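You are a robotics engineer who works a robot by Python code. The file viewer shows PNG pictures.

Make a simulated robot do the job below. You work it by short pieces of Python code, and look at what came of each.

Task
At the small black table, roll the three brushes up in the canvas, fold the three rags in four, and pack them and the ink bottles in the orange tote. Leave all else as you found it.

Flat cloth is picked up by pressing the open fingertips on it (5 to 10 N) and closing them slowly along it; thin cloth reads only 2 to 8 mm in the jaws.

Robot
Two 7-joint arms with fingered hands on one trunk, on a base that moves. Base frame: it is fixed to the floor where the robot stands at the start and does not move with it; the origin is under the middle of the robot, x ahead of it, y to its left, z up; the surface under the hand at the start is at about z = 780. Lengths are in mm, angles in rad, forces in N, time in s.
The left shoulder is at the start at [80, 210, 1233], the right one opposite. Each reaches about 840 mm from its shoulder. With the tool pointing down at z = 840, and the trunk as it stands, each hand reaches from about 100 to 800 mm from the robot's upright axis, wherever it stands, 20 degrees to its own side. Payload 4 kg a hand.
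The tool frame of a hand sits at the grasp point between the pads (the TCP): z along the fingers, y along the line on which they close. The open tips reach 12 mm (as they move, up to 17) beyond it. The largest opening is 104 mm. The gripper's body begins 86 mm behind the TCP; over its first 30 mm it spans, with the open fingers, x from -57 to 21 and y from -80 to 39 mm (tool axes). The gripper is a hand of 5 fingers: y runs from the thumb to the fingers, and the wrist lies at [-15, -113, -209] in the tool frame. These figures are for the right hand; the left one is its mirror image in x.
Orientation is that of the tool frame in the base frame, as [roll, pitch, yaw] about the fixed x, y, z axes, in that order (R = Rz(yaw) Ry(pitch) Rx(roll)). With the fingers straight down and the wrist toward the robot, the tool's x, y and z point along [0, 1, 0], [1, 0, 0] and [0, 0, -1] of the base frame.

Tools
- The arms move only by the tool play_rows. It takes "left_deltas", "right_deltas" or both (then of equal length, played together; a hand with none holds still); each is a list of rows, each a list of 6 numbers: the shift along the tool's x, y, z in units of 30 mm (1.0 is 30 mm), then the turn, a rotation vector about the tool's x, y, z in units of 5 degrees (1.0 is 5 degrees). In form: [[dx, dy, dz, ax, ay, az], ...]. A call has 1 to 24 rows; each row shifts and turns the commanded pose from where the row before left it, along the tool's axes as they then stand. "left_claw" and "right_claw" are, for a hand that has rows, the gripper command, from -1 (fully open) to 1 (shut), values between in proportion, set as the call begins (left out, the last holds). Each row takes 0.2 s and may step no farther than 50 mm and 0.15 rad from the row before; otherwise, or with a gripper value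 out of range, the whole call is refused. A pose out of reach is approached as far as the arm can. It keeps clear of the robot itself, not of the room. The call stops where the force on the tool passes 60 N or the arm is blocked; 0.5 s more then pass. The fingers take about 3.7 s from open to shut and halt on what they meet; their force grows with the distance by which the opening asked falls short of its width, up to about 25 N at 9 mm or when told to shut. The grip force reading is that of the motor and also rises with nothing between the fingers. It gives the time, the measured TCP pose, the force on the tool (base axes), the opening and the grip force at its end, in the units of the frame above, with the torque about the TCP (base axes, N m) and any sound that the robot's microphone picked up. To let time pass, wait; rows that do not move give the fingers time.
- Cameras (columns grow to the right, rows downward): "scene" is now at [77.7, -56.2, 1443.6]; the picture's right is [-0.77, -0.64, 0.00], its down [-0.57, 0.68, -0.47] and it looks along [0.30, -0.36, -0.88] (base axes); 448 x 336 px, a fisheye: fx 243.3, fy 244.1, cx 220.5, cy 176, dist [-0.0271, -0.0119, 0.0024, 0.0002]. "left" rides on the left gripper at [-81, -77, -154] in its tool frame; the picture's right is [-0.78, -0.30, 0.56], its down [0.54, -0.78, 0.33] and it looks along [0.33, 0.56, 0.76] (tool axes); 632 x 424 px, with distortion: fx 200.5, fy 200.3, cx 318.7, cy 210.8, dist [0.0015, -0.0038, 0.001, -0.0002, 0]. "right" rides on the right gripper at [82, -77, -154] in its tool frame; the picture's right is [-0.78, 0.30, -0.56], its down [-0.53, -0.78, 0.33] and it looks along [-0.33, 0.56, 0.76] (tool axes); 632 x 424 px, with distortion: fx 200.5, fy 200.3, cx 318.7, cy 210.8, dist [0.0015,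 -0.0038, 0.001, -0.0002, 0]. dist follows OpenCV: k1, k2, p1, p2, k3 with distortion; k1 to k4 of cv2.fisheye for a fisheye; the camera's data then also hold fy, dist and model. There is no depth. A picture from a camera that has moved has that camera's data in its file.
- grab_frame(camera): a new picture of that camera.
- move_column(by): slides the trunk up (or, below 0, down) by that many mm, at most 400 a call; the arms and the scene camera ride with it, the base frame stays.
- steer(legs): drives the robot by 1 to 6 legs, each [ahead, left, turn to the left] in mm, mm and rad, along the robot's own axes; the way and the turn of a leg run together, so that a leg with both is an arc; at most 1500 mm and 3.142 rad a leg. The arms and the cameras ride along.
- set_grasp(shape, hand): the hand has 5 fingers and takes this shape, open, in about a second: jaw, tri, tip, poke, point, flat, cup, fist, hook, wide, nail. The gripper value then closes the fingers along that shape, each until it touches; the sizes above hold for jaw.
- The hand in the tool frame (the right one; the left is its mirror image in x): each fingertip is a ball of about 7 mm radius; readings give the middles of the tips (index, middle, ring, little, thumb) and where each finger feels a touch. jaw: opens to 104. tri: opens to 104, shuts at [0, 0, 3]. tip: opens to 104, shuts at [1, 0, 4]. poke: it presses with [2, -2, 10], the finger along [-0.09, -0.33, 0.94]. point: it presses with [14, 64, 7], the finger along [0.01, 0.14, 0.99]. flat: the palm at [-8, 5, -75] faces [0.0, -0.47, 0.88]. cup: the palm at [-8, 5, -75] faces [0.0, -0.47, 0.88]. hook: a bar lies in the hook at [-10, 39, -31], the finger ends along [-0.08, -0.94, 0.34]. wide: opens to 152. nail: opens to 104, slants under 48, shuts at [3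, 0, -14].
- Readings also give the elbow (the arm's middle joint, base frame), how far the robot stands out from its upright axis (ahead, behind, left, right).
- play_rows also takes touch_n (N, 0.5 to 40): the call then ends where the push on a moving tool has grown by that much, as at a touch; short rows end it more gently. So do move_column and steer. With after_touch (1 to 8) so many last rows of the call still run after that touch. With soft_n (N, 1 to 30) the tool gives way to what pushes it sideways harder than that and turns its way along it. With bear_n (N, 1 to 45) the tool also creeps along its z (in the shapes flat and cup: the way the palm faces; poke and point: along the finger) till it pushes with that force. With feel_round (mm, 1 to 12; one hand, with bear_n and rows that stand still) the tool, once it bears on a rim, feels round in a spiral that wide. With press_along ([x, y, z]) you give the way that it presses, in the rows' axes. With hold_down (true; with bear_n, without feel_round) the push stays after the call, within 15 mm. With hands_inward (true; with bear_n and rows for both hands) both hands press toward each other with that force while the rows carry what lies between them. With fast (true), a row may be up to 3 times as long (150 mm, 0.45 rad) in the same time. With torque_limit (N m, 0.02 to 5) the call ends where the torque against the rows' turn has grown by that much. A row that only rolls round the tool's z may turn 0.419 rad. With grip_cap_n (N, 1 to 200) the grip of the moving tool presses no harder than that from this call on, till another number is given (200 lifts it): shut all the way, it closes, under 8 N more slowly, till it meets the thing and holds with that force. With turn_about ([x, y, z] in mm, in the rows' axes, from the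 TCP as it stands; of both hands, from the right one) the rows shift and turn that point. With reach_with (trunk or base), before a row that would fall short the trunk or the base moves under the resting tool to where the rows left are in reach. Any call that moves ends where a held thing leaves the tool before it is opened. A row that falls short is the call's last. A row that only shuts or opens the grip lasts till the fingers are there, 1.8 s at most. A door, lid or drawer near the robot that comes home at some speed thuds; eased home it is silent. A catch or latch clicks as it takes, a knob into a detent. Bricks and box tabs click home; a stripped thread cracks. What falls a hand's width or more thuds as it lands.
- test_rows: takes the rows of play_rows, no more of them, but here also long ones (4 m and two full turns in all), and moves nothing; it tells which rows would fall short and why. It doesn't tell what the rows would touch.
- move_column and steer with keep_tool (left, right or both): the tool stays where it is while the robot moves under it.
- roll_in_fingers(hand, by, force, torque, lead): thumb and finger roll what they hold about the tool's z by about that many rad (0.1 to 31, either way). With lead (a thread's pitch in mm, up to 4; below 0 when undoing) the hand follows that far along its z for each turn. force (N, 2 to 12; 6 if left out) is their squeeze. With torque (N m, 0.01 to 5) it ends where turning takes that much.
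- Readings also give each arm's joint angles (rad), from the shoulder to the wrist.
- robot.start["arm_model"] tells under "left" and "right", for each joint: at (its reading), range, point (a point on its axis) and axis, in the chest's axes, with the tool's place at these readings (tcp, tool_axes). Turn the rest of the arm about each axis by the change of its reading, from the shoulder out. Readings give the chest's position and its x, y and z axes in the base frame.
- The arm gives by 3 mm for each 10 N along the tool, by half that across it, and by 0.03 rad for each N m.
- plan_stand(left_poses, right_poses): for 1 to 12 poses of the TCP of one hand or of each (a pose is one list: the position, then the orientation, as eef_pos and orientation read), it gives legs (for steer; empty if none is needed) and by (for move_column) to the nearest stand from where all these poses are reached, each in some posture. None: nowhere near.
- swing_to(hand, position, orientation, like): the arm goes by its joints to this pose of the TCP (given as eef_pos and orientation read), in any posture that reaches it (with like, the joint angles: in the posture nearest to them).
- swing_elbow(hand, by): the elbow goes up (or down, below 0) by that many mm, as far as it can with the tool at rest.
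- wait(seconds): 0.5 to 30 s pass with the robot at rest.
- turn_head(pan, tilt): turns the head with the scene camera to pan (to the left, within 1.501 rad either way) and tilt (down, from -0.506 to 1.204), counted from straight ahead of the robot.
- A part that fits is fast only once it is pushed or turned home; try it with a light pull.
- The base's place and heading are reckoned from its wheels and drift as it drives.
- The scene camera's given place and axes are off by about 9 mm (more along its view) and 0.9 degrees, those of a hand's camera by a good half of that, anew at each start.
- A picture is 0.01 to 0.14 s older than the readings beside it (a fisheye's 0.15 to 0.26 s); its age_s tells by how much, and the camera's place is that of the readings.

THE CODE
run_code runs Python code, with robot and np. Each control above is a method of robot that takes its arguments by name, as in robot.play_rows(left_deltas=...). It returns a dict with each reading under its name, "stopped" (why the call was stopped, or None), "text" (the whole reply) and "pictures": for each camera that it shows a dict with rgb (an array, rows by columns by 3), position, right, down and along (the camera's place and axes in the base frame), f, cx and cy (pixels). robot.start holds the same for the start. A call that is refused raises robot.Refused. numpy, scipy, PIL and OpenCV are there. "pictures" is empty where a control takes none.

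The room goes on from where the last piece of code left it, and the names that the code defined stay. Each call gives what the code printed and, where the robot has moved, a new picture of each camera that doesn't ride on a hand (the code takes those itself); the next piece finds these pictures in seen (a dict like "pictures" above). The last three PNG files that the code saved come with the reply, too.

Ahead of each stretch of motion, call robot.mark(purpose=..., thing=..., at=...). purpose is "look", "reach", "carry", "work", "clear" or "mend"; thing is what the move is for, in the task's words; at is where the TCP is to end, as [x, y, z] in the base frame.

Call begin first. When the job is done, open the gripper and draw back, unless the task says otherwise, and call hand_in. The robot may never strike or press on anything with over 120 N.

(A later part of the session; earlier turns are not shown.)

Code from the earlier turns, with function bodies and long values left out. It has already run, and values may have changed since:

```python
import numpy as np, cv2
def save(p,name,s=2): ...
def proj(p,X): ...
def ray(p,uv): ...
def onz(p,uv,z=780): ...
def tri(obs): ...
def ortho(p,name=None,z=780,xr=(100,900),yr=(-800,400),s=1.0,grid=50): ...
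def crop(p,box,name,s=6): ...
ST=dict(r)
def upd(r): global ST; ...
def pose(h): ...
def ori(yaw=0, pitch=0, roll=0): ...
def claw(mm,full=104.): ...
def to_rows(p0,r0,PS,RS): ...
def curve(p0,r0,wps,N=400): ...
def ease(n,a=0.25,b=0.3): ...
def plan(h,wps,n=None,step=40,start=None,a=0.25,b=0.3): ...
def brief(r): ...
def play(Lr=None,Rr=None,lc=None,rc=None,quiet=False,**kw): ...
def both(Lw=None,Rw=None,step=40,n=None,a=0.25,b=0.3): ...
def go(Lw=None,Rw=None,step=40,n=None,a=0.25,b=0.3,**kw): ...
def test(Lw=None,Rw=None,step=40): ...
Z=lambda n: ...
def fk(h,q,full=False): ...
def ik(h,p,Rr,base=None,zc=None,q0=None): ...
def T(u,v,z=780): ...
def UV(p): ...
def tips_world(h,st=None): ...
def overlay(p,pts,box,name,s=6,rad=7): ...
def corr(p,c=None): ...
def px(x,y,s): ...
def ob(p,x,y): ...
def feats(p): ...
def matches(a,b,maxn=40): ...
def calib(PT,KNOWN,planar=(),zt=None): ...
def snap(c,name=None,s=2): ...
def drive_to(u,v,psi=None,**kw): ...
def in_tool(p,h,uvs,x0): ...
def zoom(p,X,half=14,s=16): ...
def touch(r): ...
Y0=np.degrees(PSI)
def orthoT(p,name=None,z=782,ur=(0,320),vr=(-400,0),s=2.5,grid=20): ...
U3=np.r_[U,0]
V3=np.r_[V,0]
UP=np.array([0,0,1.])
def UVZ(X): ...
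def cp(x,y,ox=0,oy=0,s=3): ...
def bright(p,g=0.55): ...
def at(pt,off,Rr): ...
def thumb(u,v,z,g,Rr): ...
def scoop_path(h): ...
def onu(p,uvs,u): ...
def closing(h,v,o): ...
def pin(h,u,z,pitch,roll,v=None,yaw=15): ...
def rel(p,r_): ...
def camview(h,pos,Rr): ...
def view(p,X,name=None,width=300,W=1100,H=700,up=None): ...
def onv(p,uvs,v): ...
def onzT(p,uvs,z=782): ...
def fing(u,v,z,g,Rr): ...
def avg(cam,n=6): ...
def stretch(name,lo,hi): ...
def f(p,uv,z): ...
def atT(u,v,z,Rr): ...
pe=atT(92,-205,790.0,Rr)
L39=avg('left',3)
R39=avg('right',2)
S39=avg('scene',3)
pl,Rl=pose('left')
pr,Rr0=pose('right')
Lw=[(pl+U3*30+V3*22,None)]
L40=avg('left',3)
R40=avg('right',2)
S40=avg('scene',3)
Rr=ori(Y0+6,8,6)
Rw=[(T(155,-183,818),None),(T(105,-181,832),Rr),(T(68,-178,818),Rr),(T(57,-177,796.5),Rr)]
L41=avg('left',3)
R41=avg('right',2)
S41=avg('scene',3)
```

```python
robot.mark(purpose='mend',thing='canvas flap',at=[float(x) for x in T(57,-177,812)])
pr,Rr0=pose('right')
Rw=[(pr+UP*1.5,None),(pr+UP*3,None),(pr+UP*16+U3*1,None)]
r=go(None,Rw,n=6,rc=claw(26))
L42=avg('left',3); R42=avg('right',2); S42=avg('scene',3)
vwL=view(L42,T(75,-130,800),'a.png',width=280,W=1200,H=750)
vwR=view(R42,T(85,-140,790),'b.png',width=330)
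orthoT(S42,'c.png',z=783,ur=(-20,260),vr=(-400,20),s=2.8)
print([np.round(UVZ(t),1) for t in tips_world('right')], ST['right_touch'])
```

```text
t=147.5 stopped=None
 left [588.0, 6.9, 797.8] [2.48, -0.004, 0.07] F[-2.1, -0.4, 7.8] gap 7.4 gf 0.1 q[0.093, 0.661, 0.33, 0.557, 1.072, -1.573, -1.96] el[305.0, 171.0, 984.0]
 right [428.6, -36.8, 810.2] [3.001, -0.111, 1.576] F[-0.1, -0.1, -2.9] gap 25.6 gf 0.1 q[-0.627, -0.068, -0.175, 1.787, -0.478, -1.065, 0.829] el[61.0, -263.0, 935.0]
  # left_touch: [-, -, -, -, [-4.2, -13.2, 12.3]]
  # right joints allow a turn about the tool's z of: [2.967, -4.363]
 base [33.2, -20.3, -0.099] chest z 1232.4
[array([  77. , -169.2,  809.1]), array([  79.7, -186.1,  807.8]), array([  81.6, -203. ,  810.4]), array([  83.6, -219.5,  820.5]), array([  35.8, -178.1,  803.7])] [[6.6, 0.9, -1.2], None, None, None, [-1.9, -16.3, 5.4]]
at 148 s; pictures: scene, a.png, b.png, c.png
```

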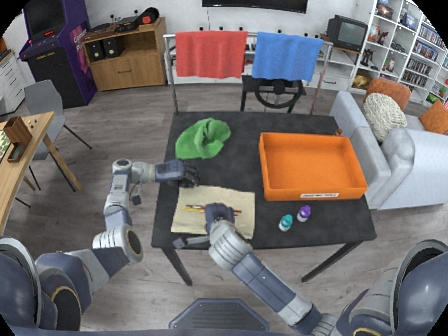

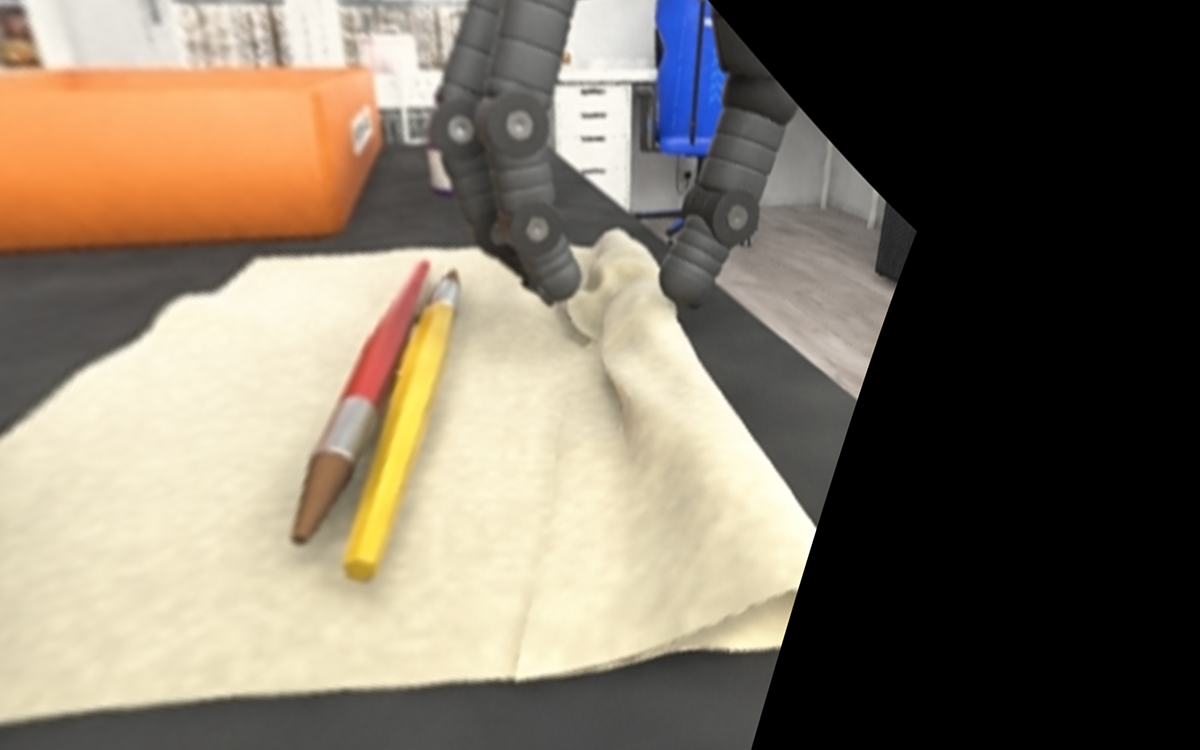

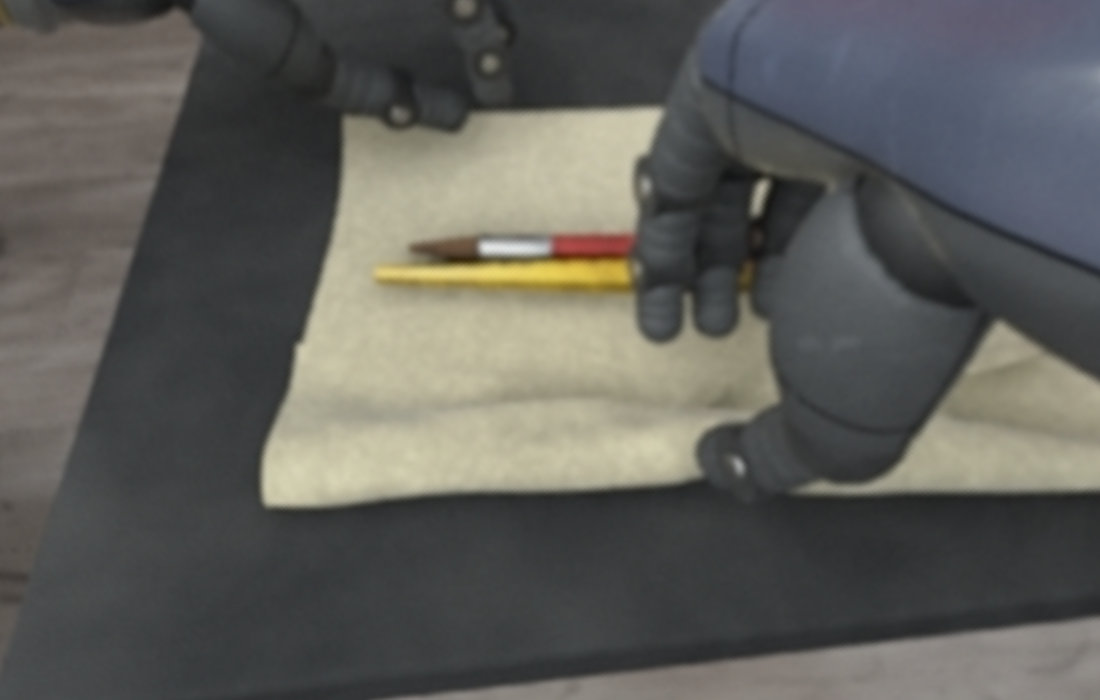

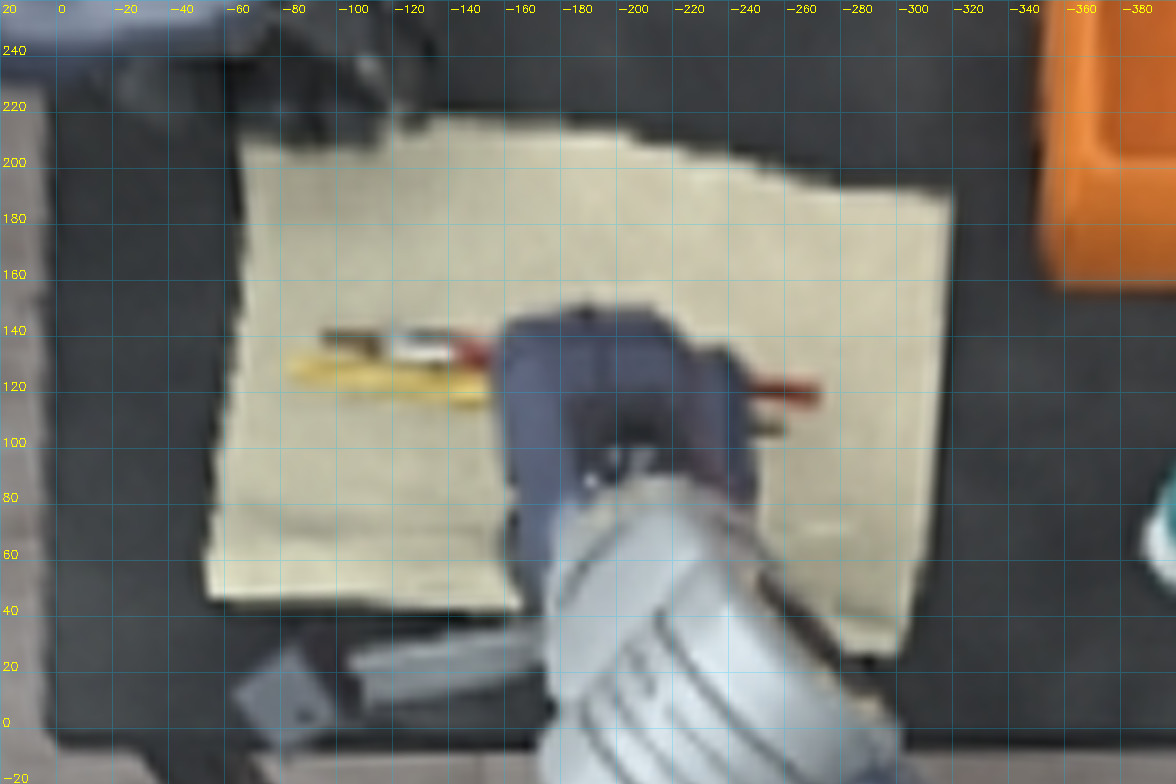

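```python
Rr=ori(Y0,-3,2); g=44/2+7.5
def fg(u,v,z): return T(u,v,z)-Rr.apply(np.array([-8,g+1,4.0]))
Rw=[(fg(90,-158,803),Rr),(fg(86,-152,791.5),Rr),(fg(72,-152,793.5),Rr),(fg(60,-152,800.5),Rr),(fg(44,-152,800.5),Rr),(fg(20,-152,796),Rr),(fg(-20,-152,795),Rr)]
print([np.round(UVZ(w[0])) for w in Rw])
print(test(None,Rw)['text'][:30])
robot.mark(purpose='mend',thing='canvas flap',at=[float(x) for x in Rw[-1][0]])
r=go(None,Rw,n=16,rc=claw(44))
L43=avg('left',3); R43=avg('right',2); S43=avg('scene',3)
vwL=view(L43,T(85,-130,790),'a.png',width=300,W=1200,H=750)
vwR=view(R43,T(55,-140,790),'b.png',width=400)
orthoT(S43,'c.png',z=783,ur=(-60,260),vr=(-400,20),s=2.8)
```

```text
[array([  60., -150.,  809.]), array([  56., -144.,  797.]), array([  42., -144.,  799.]), array([  30., -144.,  806.]), array([  14., -144.,  806.]), array([ -10., -144.,  802.]), array([ -50., -144.,  801.])]
every row is in reach
right fingertips at the last pose, as now bent (base frame): [[345.0, 11.0, 796.0], [343.0, -6.0, 795.0], [342.0, -23.0, 799.0], [343.0, -39.0, 810.0], [302.0, 9.0, 799.0]]
every row is in reach
right fi
t=151.0 stopped=None
 left [587.8, 6.9, 797.9] [2.48, -0.004, 0.07] F[-2.4, -0.4, 8.2] gap 7.2 gf 0.0 q[0.093, 0.663, 0.33, 0.555, 1.072, -1.573, -1.96] el[305.0, 171.0, 984.0]
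 right [324.4, 6.6, 800.5] [-3.093, -0.031, 1.472] F[0.8, -0.8, -0.2] gap 42.2 gf 0.1 q[-0.826, -0.012, -0.353, 1.792, -0.539, -1.506, 1.147] el[82.0, -260.0, 933.0]
  # left_touch: [-, -, -, -, [-2.7, -12.2, 11.8]]
  # right joints allow a turn about the tool's z of: [0.698, -4.189]
 base [33.2, -20.3, -0.099] chest z 1232.4
at 151 s; pictures: scene, a.png, b.png, c.png
```

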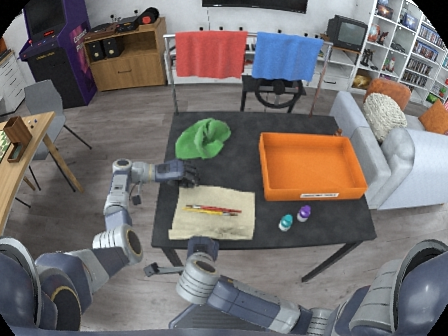

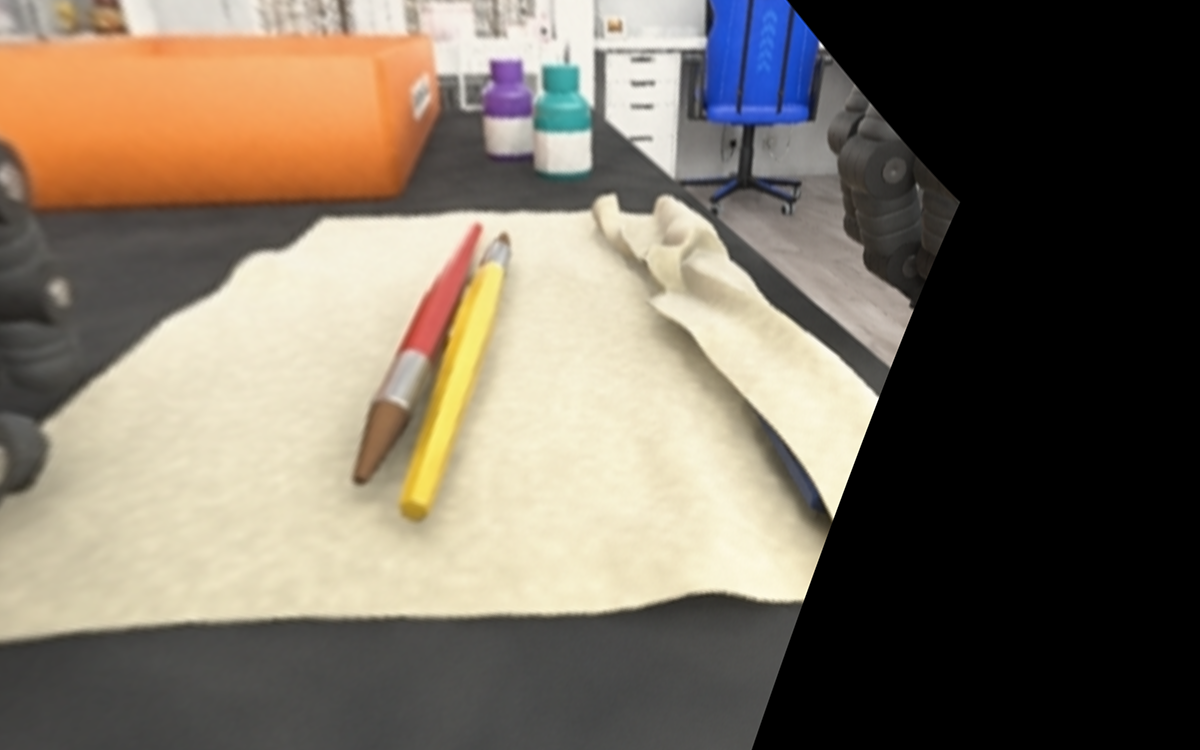

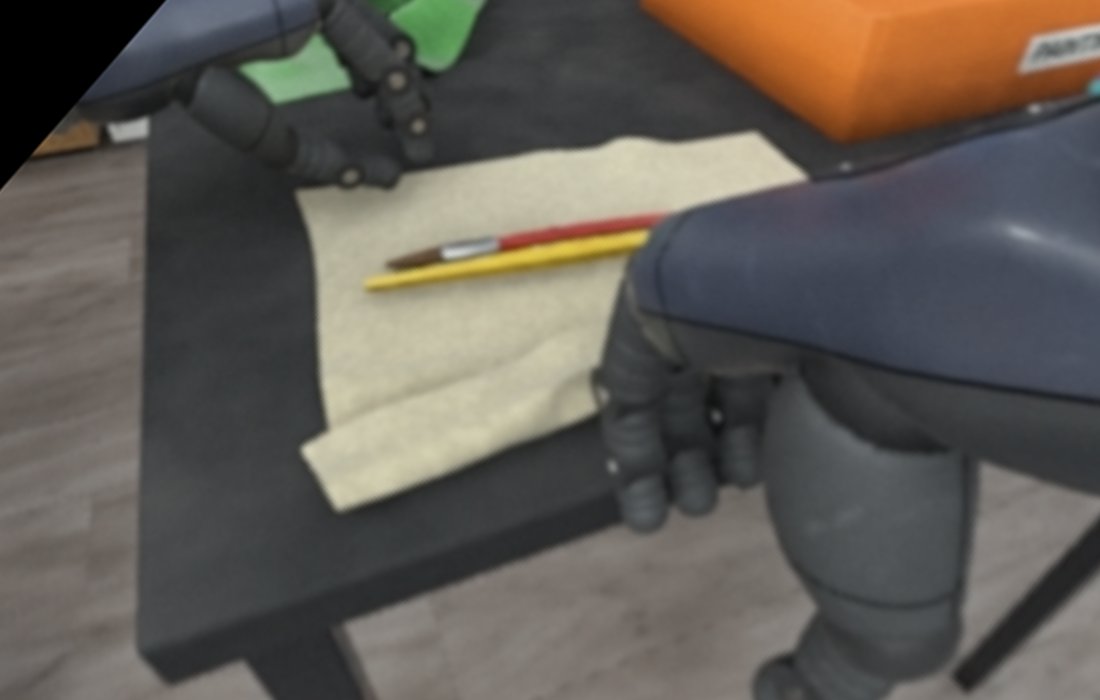

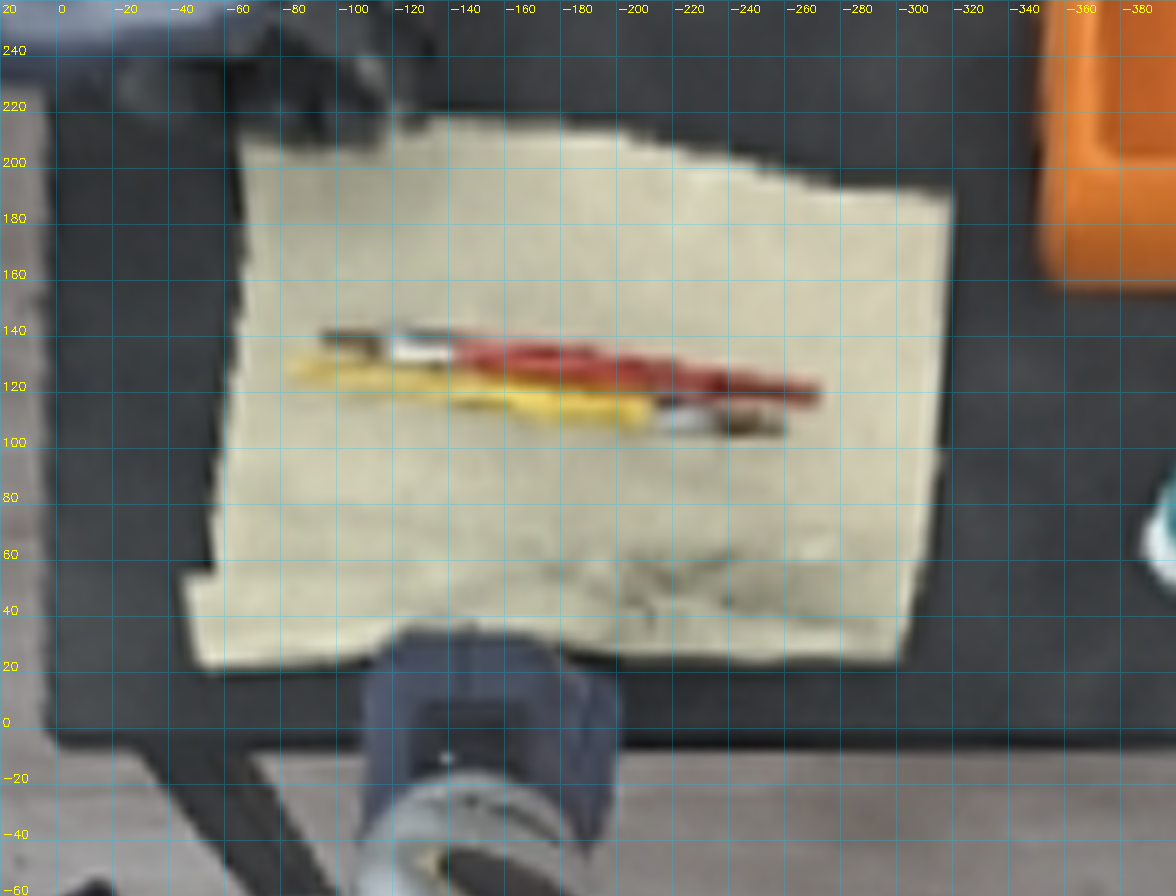

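```python
L43=avg('left',8); S43=avg('scene',8)
vwL=view(L43,T(45,-200,792),'a.png',width=130,W=1100,H=900); stretch('a.png',90,255)
vwS=view(S43,T(50,-190,790),'b.png',width=300,W=1300,H=600); stretch('b.png',90,225)
```

```text
at 151 s; pictures: a.png, b.png
```

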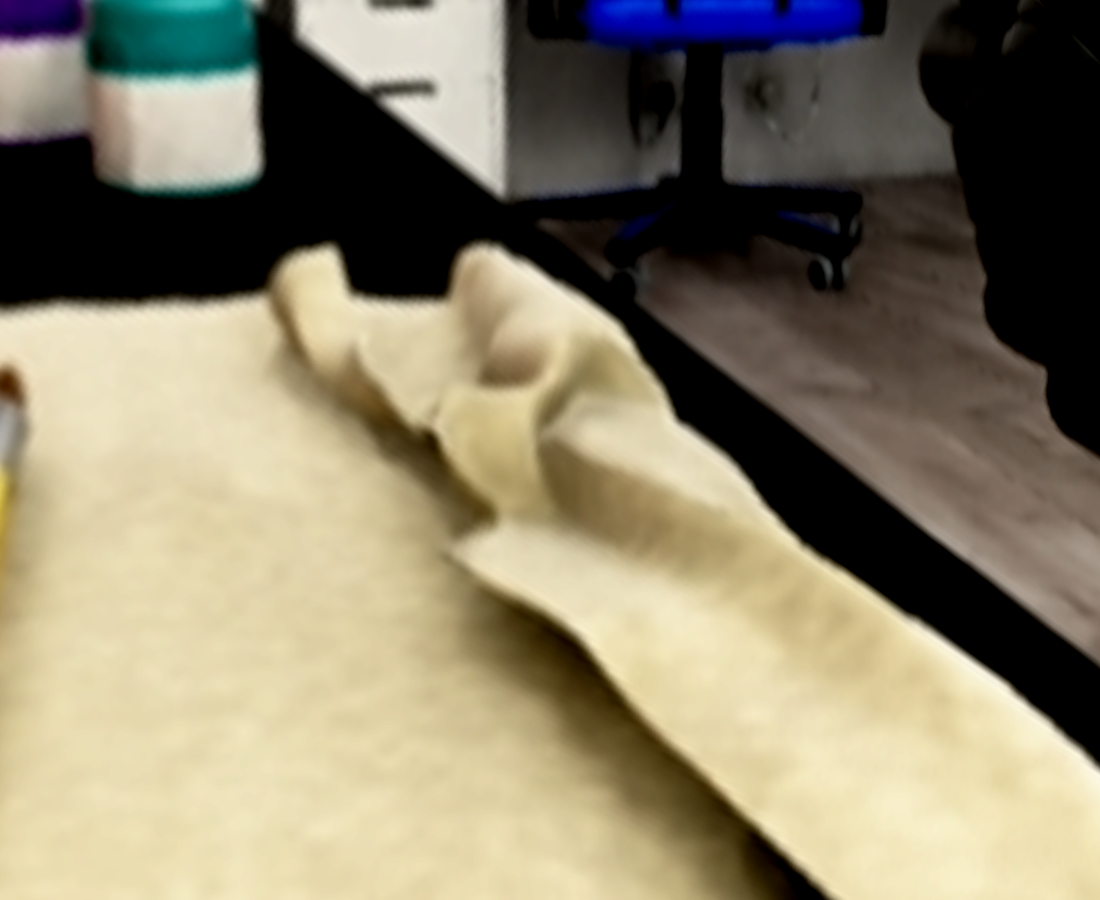

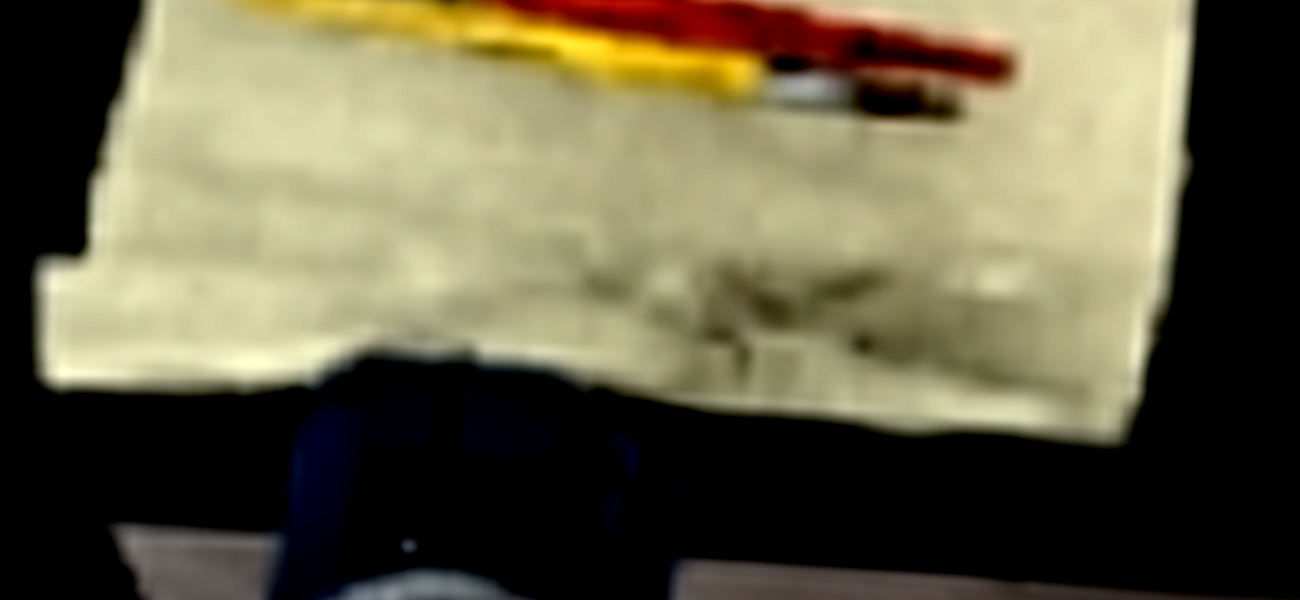

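```python
Rr=ori(Y0+5,8,0)
Rw=[(T(-25,-190,830),None),(T(48,-290,826),Rr)]
print(test(None,Rw)['text'][:30])
robot.mark(purpose='mend',thing='canvas flap',at=[float(x) for x in Rw[-1][0]])
r=go(None,Rw,n=8)
L44=avg('left',4); R44=avg('right',8); S44=avg('scene',3)
vwR=view(R44,T(45,-205,790),'b.png',width=230,W=1300,H=800); stretch('b.png',40,220)
vwL=view(L44,T(45,-200,792),'a.png',width=160,W=1100,H=900); stretch('a.png',60,255)
```

```text
every row is in reach
right fingertips at the last pose, as now bent (base frame): [[437.0, -143.0, 826.0], [436.0, -160.0, 826.0], [436.0, -177.0, 830.0], [437.0, -192.0, 842.0], [378.0, -148.0, 819.0]]
every row is in reach
right fi
t=153.8 stopped=None
 left [588.2, 7.0, 798.2] [2.48, -0.004, 0.07] F[-2.2, -0.4, 8.6] gap 6.1 gf 0.1 q[0.093, 0.663, 0.33, 0.555, 1.072, -1.573, -1.96] el[306.0, 171.0, 984.0]
 right [407.6, -147.7, 825.6] [3.002, -0.002, 1.557] F[-1.1, 0.3, 0.9] gap 42.4 gf 0.1 q[-0.634, -0.291, 0.08, 2.018, -0.361, -1.033, 0.553] el[3.0, -292.0, 951.0]
  # left_touch: [-, -, -, -, [-4.2, -12.5, 11.8]]
  # right joints allow a turn about the tool's z of: [1.396, -1.92]
 base [33.2, -20.3, -0.099] chest z 1232.3
at 154 s; pictures: scene, b.png, a.png
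```

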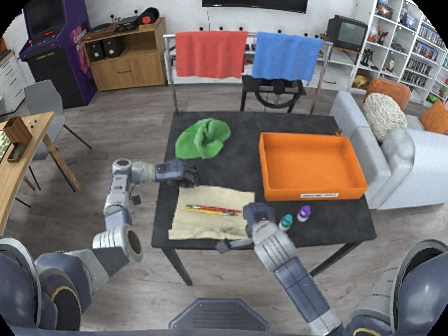

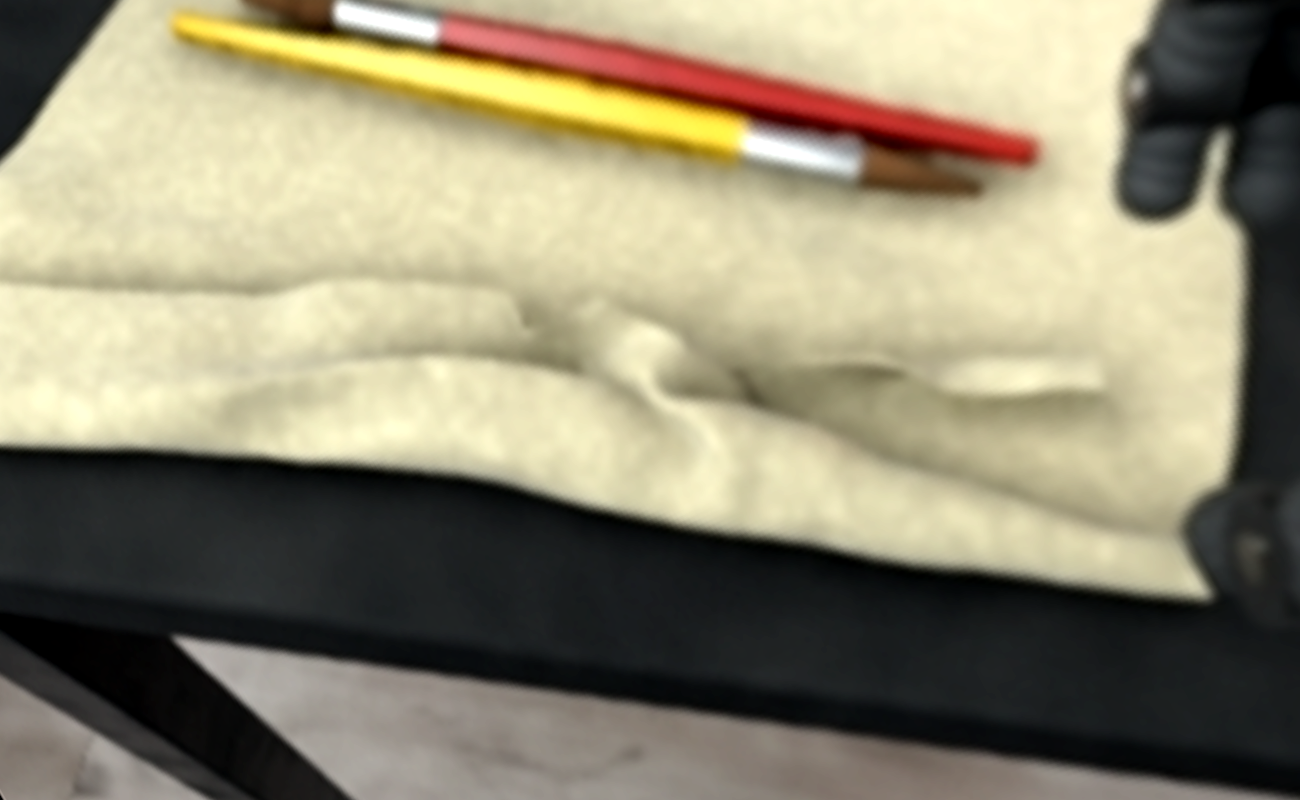

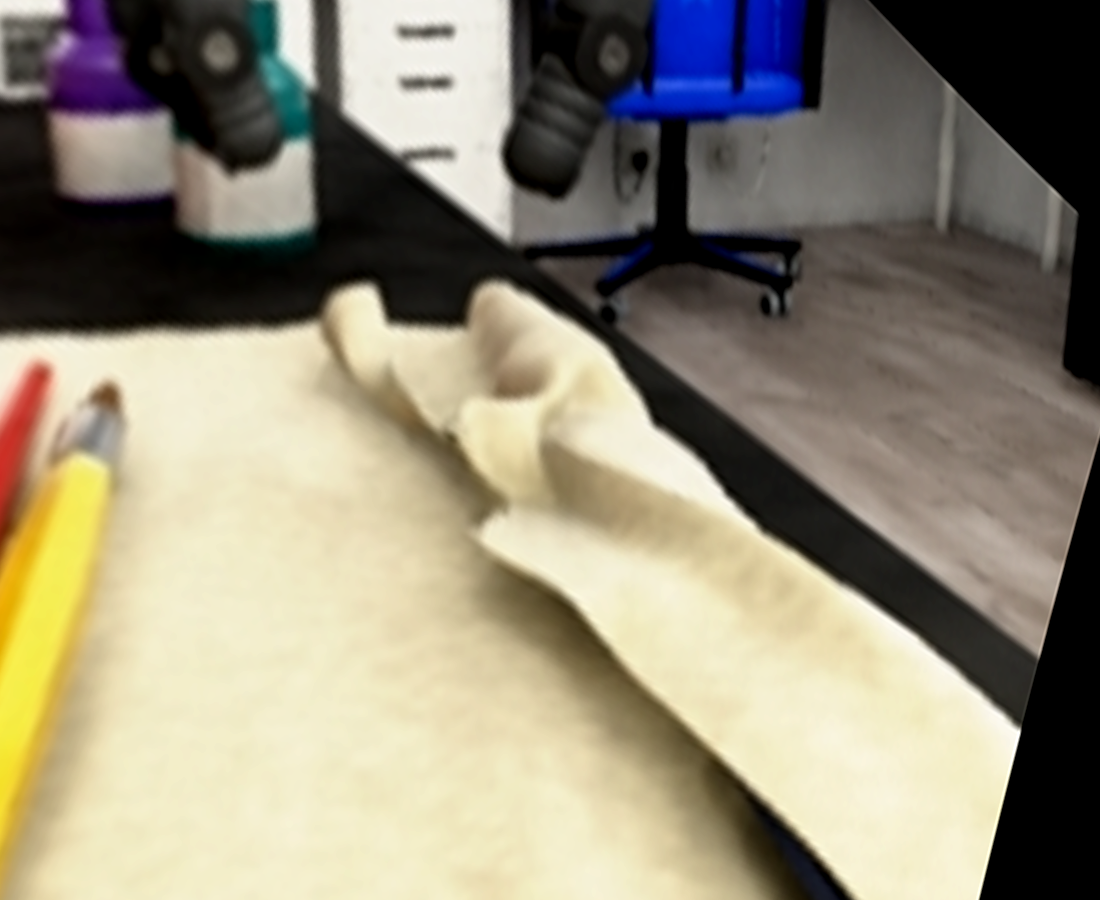

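```python
def tr(*obs):
    o=tri(list(obs))
    return (np.round(UVZ(o[0]),1),o[1:]) if isinstance(o,tuple) else np.round(UVZ(o),1)
print('curl right top',tr((vwL,(374,285)),(vwR,(1103,390))))
print('curl right front',tr((vwL,(340,287)),(vwR,(1100,362))))
print('curl mid',tr((vwL,(392,358)),(vwR,(905,372))))
print('twist',tr((vwL,(470,402)),(vwR,(650,325))))
print('left edge kink',tr((vwL,(478,535)),(vwR,(505,290))))
print('red R',tr((vwL,(42,366)),(vwR,(1036,152))),'yel R',tr((vwL,(108,385)),(vwR,(980,188))))
print('bubble top right',tr((vwL,(495,282)),(vwR,(1200,560))))
for uv in [(172,27),(245,2),(740,140),(440,32),(1036,152),(980,188)]: print(uv,f(vwR,uv,786.5))
print('right edge',f(vwR,(1248,300),781),f(vwR,(1232,470),781),f(vwR,(1210,598),788))
print(UVZ(R44['position']))
```

```text
curl right top (array([  55.1, -282.1,  797.9]), ([1.0, 1.0],))
curl right front (array([  61.3, -282. ,  797.7]), ([1.4, 1.4],))
curl mid (array([  57.6, -249.5,  792.5]), ([1.5, 1.5],))
twist (array([  55.5, -203.7,  798.9]), ([0.5, 0.5],))
left edge kink (array([  62.6, -174.8,  790.8]), ([0.9, 0.9],))
red R (array([ 115.5, -273.8,  788.8]), ([1.5, 1.5],)) yel R (array([ 105. , -262.9,  787.8]), ([1.1, 1.1],))
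bubble top right (array([  27.9, -298.1,  793.3]), ([0.8, 0.8],))
(172, 27) [[123.3 -87.9]]
(245, 2) [[ 133.1 -101.3]]
(740, 140) [[ 109.9 -214. ]]
(440, 32) [[ 130.6 -146.1]]
(1036, 152) [[ 115.6 -273.9]]
(980, 188) [[ 104.6 -262.7]]
right edge [[  89.1 -316.1]] [[  51.2 -309.8]] [[  23.1 -301. ]]
[ -56.2 -220.2  975. ]
at 154 s; pictures: none, as the robot has not moved
```

```python
vwb=view(L44,T(48,-130,787),'a.png',width=110,W=1000,H=900); stretch('a.png',20,230)
print(UVZ(L44['position']))
```

```text
[107.4  19.1 870.5]
at 154 s; pictures: a.png
```

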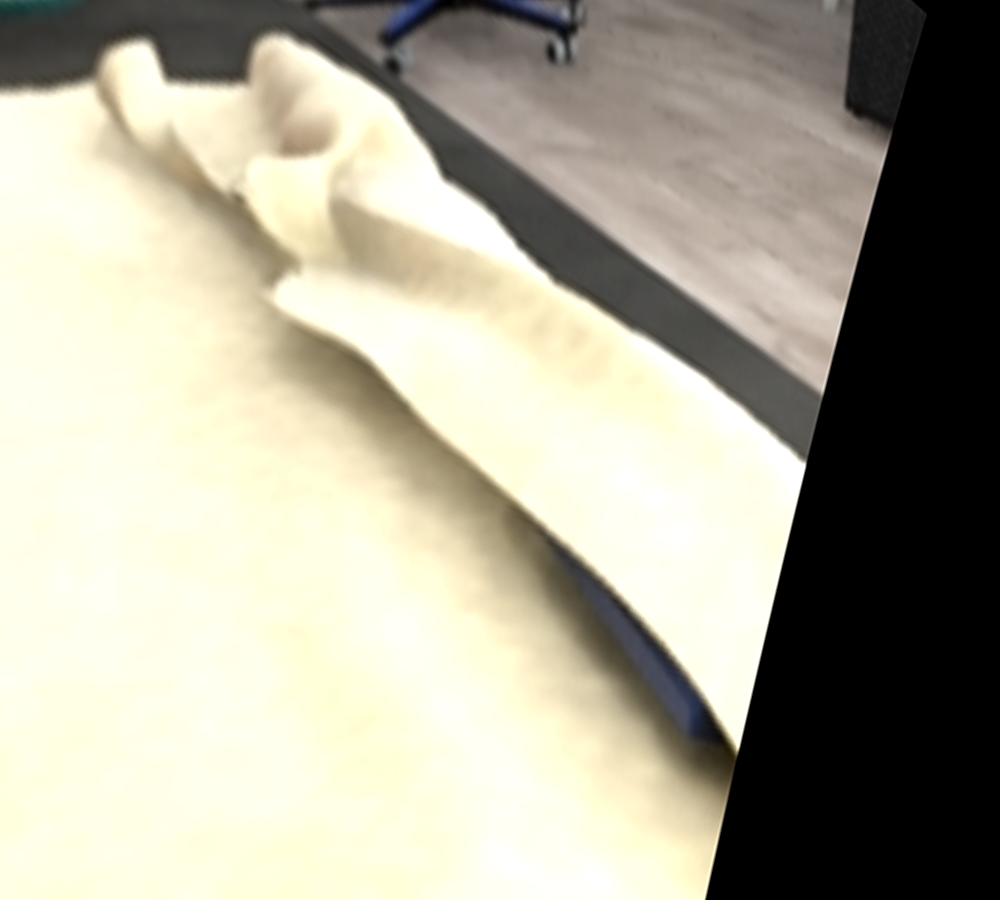

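```python
for z in (784,786,788):
    print(z,'end',f(vwb,(707,722),z),'front edge a',f(vwb,(688,732),z-1.5),'front edge b',f(vwb,(555,560),z-2.5),'brown',f(vwb,(195,175),z), 'twist low',f(vwb,(303,265),z))
```

```text
784 end [[ 48.1 -81.4]] front edge a [[ 49.3 -82.5]] front edge b [[  47.9 -114.7]] brown [[  56.5 -247.3]] twist low [[  50.9 -200.1]]
786 end [[ 49.5 -79. ]] front edge a [[ 50.6 -80.1]] front edge b [[  49.2 -111.7]] brown [[  57.6 -241.1]] twist low [[  52.2 -195.1]]
788 end [[ 50.8 -76.7]] front edge a [[ 52.  -77.9]] front edge b [[  50.6 -108.7]] brown [[  58.8 -235. ]] twist low [[  53.5 -190. ]]
at 154 s; pictures: none, as the robot has not moved
```

```python
Rr=ori(Y0,2,0)
robot.mark(purpose='mend',thing='canvas flap corner',at=[float(x) for x in T(60,-276,795)])
r=go(None,[(T(58,-280,812),Rr),(T(60,-276,795),Rr)],n=6,rc=claw(22),quiet=True)
print([np.round(UVZ(t),1) for t in tips_world('right')])
La_=avg('left',3)
view(La_,T(50,-240,792),'a.png',width=130,W=1000,H=700)
r=play(None,Z(3),rc=1,grip_cap_n=14)
print([np.round(UVZ(t),1) for t in tips_world('right')])
L45=avg('left',3); R45=avg('right',4)
vwR=view(R45,T(50,-225,790),'b.png',width=230,W=1300,H=800)
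vwL=view(L45,T(50,-240,792),'c.png',width=130,W=1000,H=700)
```

```text
[array([  77.7, -270.9,  792. ]), array([  78.4, -287.4,  791.8]), array([  77.9, -304.9,  796. ]), array([  80.2, -319.6,  807.6]), array([  39.9, -276.1,  792.3])]
t=157.5 stopped=None
 left [588.1, 6.9, 797.9] [2.48, -0.003, 0.068] F[-2.5, -0.8, 8.1] gap 6.9 gf 0.0 q[0.093, 0.663, 0.33, 0.557, 1.072, -1.573, -1.96] el[305.0, 171.0, 984.0]
 right [420.5, -136.0, 795.2] [3.105, 0.002, 1.47] F[-0.9, 0.9, 0.9] gap 0.0 gf 14.4 q[-0.623, -0.159, 0.054, 1.868, -0.377, -1.14, 0.63] el[36.0, -272.0, 939.0]
  # left_mean force: [-2.42, -0.55, 8.15]
  # left_touch: [-, -, -, -, [-3.4, -12.5, 11.8]]
  # right_mean force: [-0.84, 0.89, 0.88]
  # right joints allow a turn about the tool's z of: [1.396, -2.269]
 base [33.2, -20.3, -0.099] chest z 1232.2
[array([  63.9, -271.1,  792.4]), array([  62.6, -287.3,  789.8]), array([  59.7, -304.3,  795.5]), array([  61.7, -319.7,  808.1]), array([  56.7, -279.9,  791.2])]
at 158 s; pictures: scene, a.png, b.png, c.png
```

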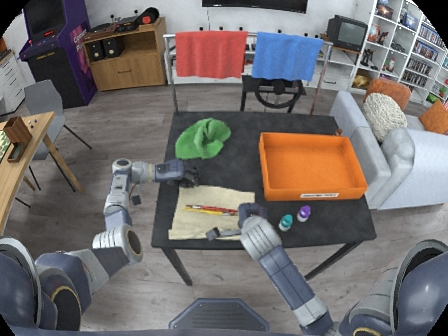

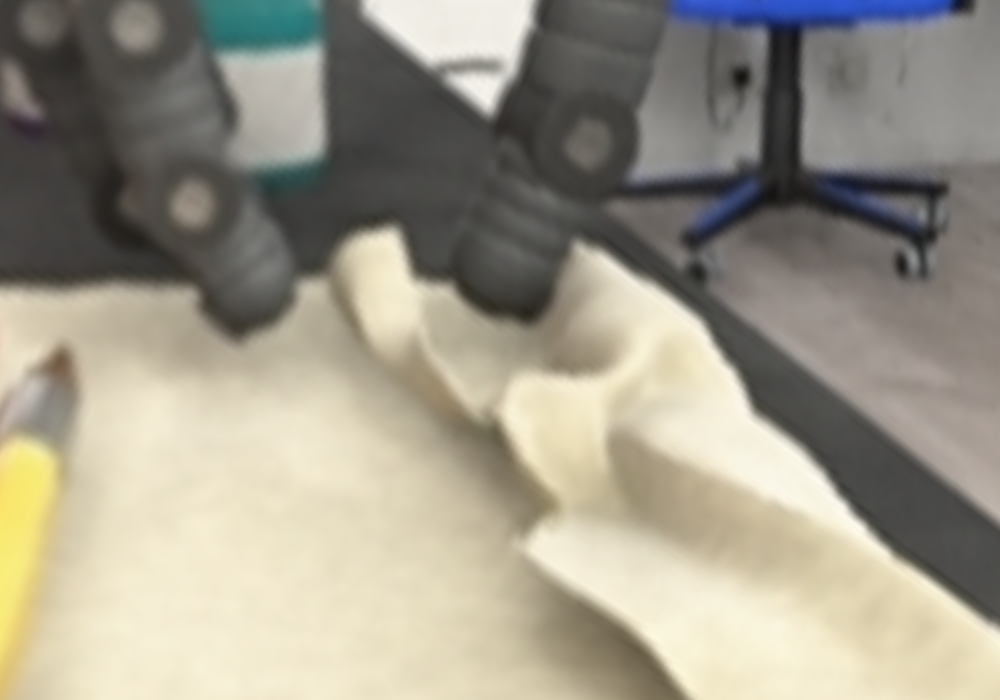

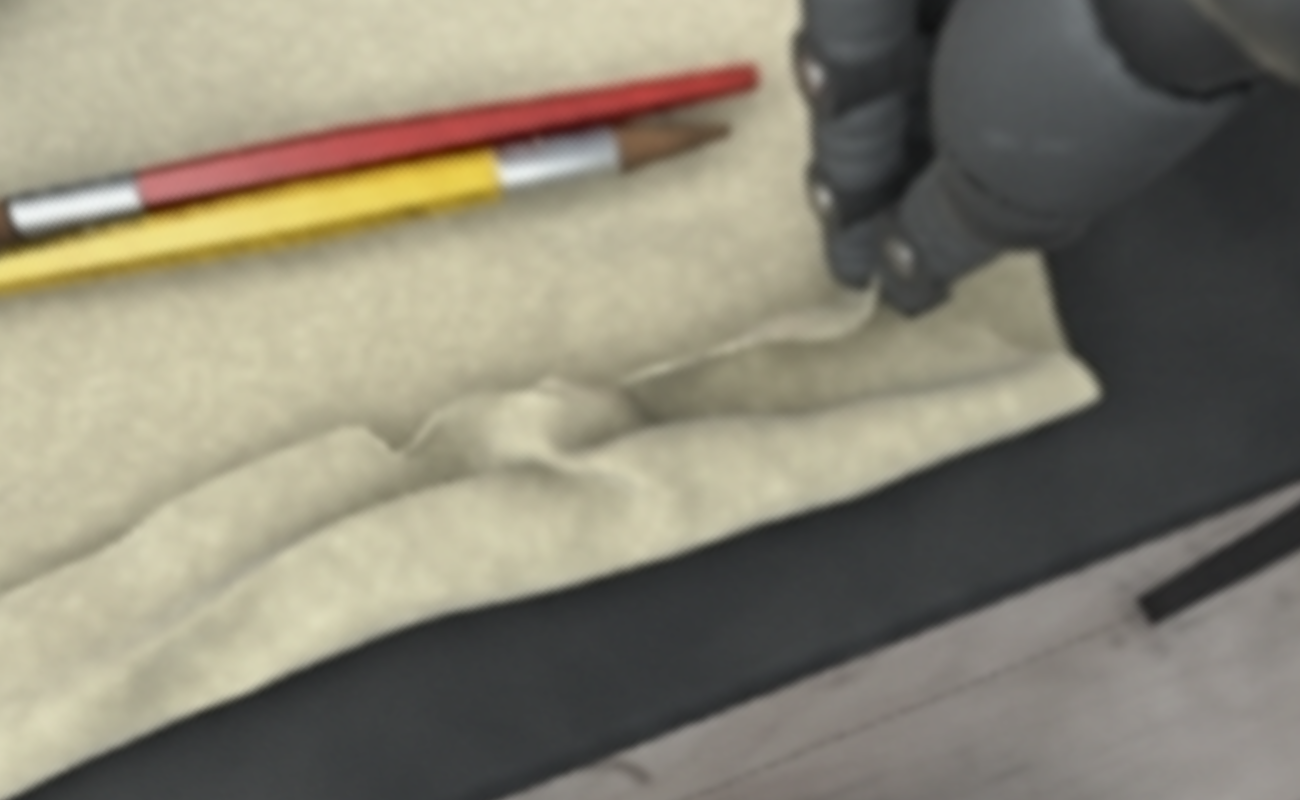

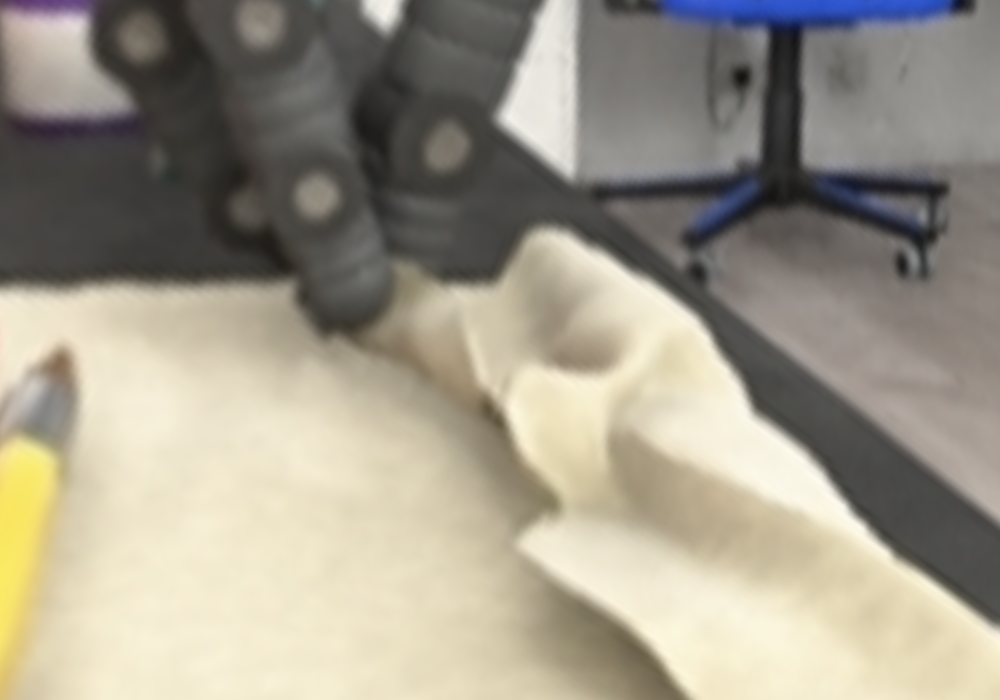

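```python
robot.mark(purpose='mend',thing='canvas flap corner',at=[float(x) for x in T(42,-298,826)])
r=go(None,[(T(54,-284,812),ori(Y0,6,0)),(T(42,-298,826),ori(Y0,12,0))],n=6)
L46=avg('left',3); R46=avg('right',4); S46=avg('scene',3)
vwR=view(R46,T(50,-215,790),'b.png',width=260,W=1300,H=800)
vwL=view(L46,T(50,-210,797),'a.png',width=170,W=1100,H=850)
orthoT(S46,'c.png',z=783,ur=(-60,260),vr=(-400,20),s=2.4)
```

```text
t=159.6 stopped=None
 left [587.9, 7.1, 798.0] [2.48, -0.003, 0.068] F[-2.4, 0.1, 8.5] gap 6.2 gf 0.0 q[0.093, 0.663, 0.33, 0.555, 1.072, -1.573, -1.96] el[306.0, 171.0, 984.0]
 right [400.6, -156.4, 825.5] [2.937, 0.0, 1.471] F[0.6, 1.5, -1.1] gap 0.0 gf 13.8 q[-0.632, -0.356, 0.021, 2.026, -0.536, -0.993, 0.754] el[-12.0, -302.0, 958.0]
  # left_touch: [-, -, -, -, [-3.9, -13.1, 11.5]]
  # right joints allow a turn about the tool's z of: [1.396, -2.094]
 base [33.2, -20.3, -0.099] chest z 1232.2
at 160 s; pictures: scene, b.png, a.png, c.png
```

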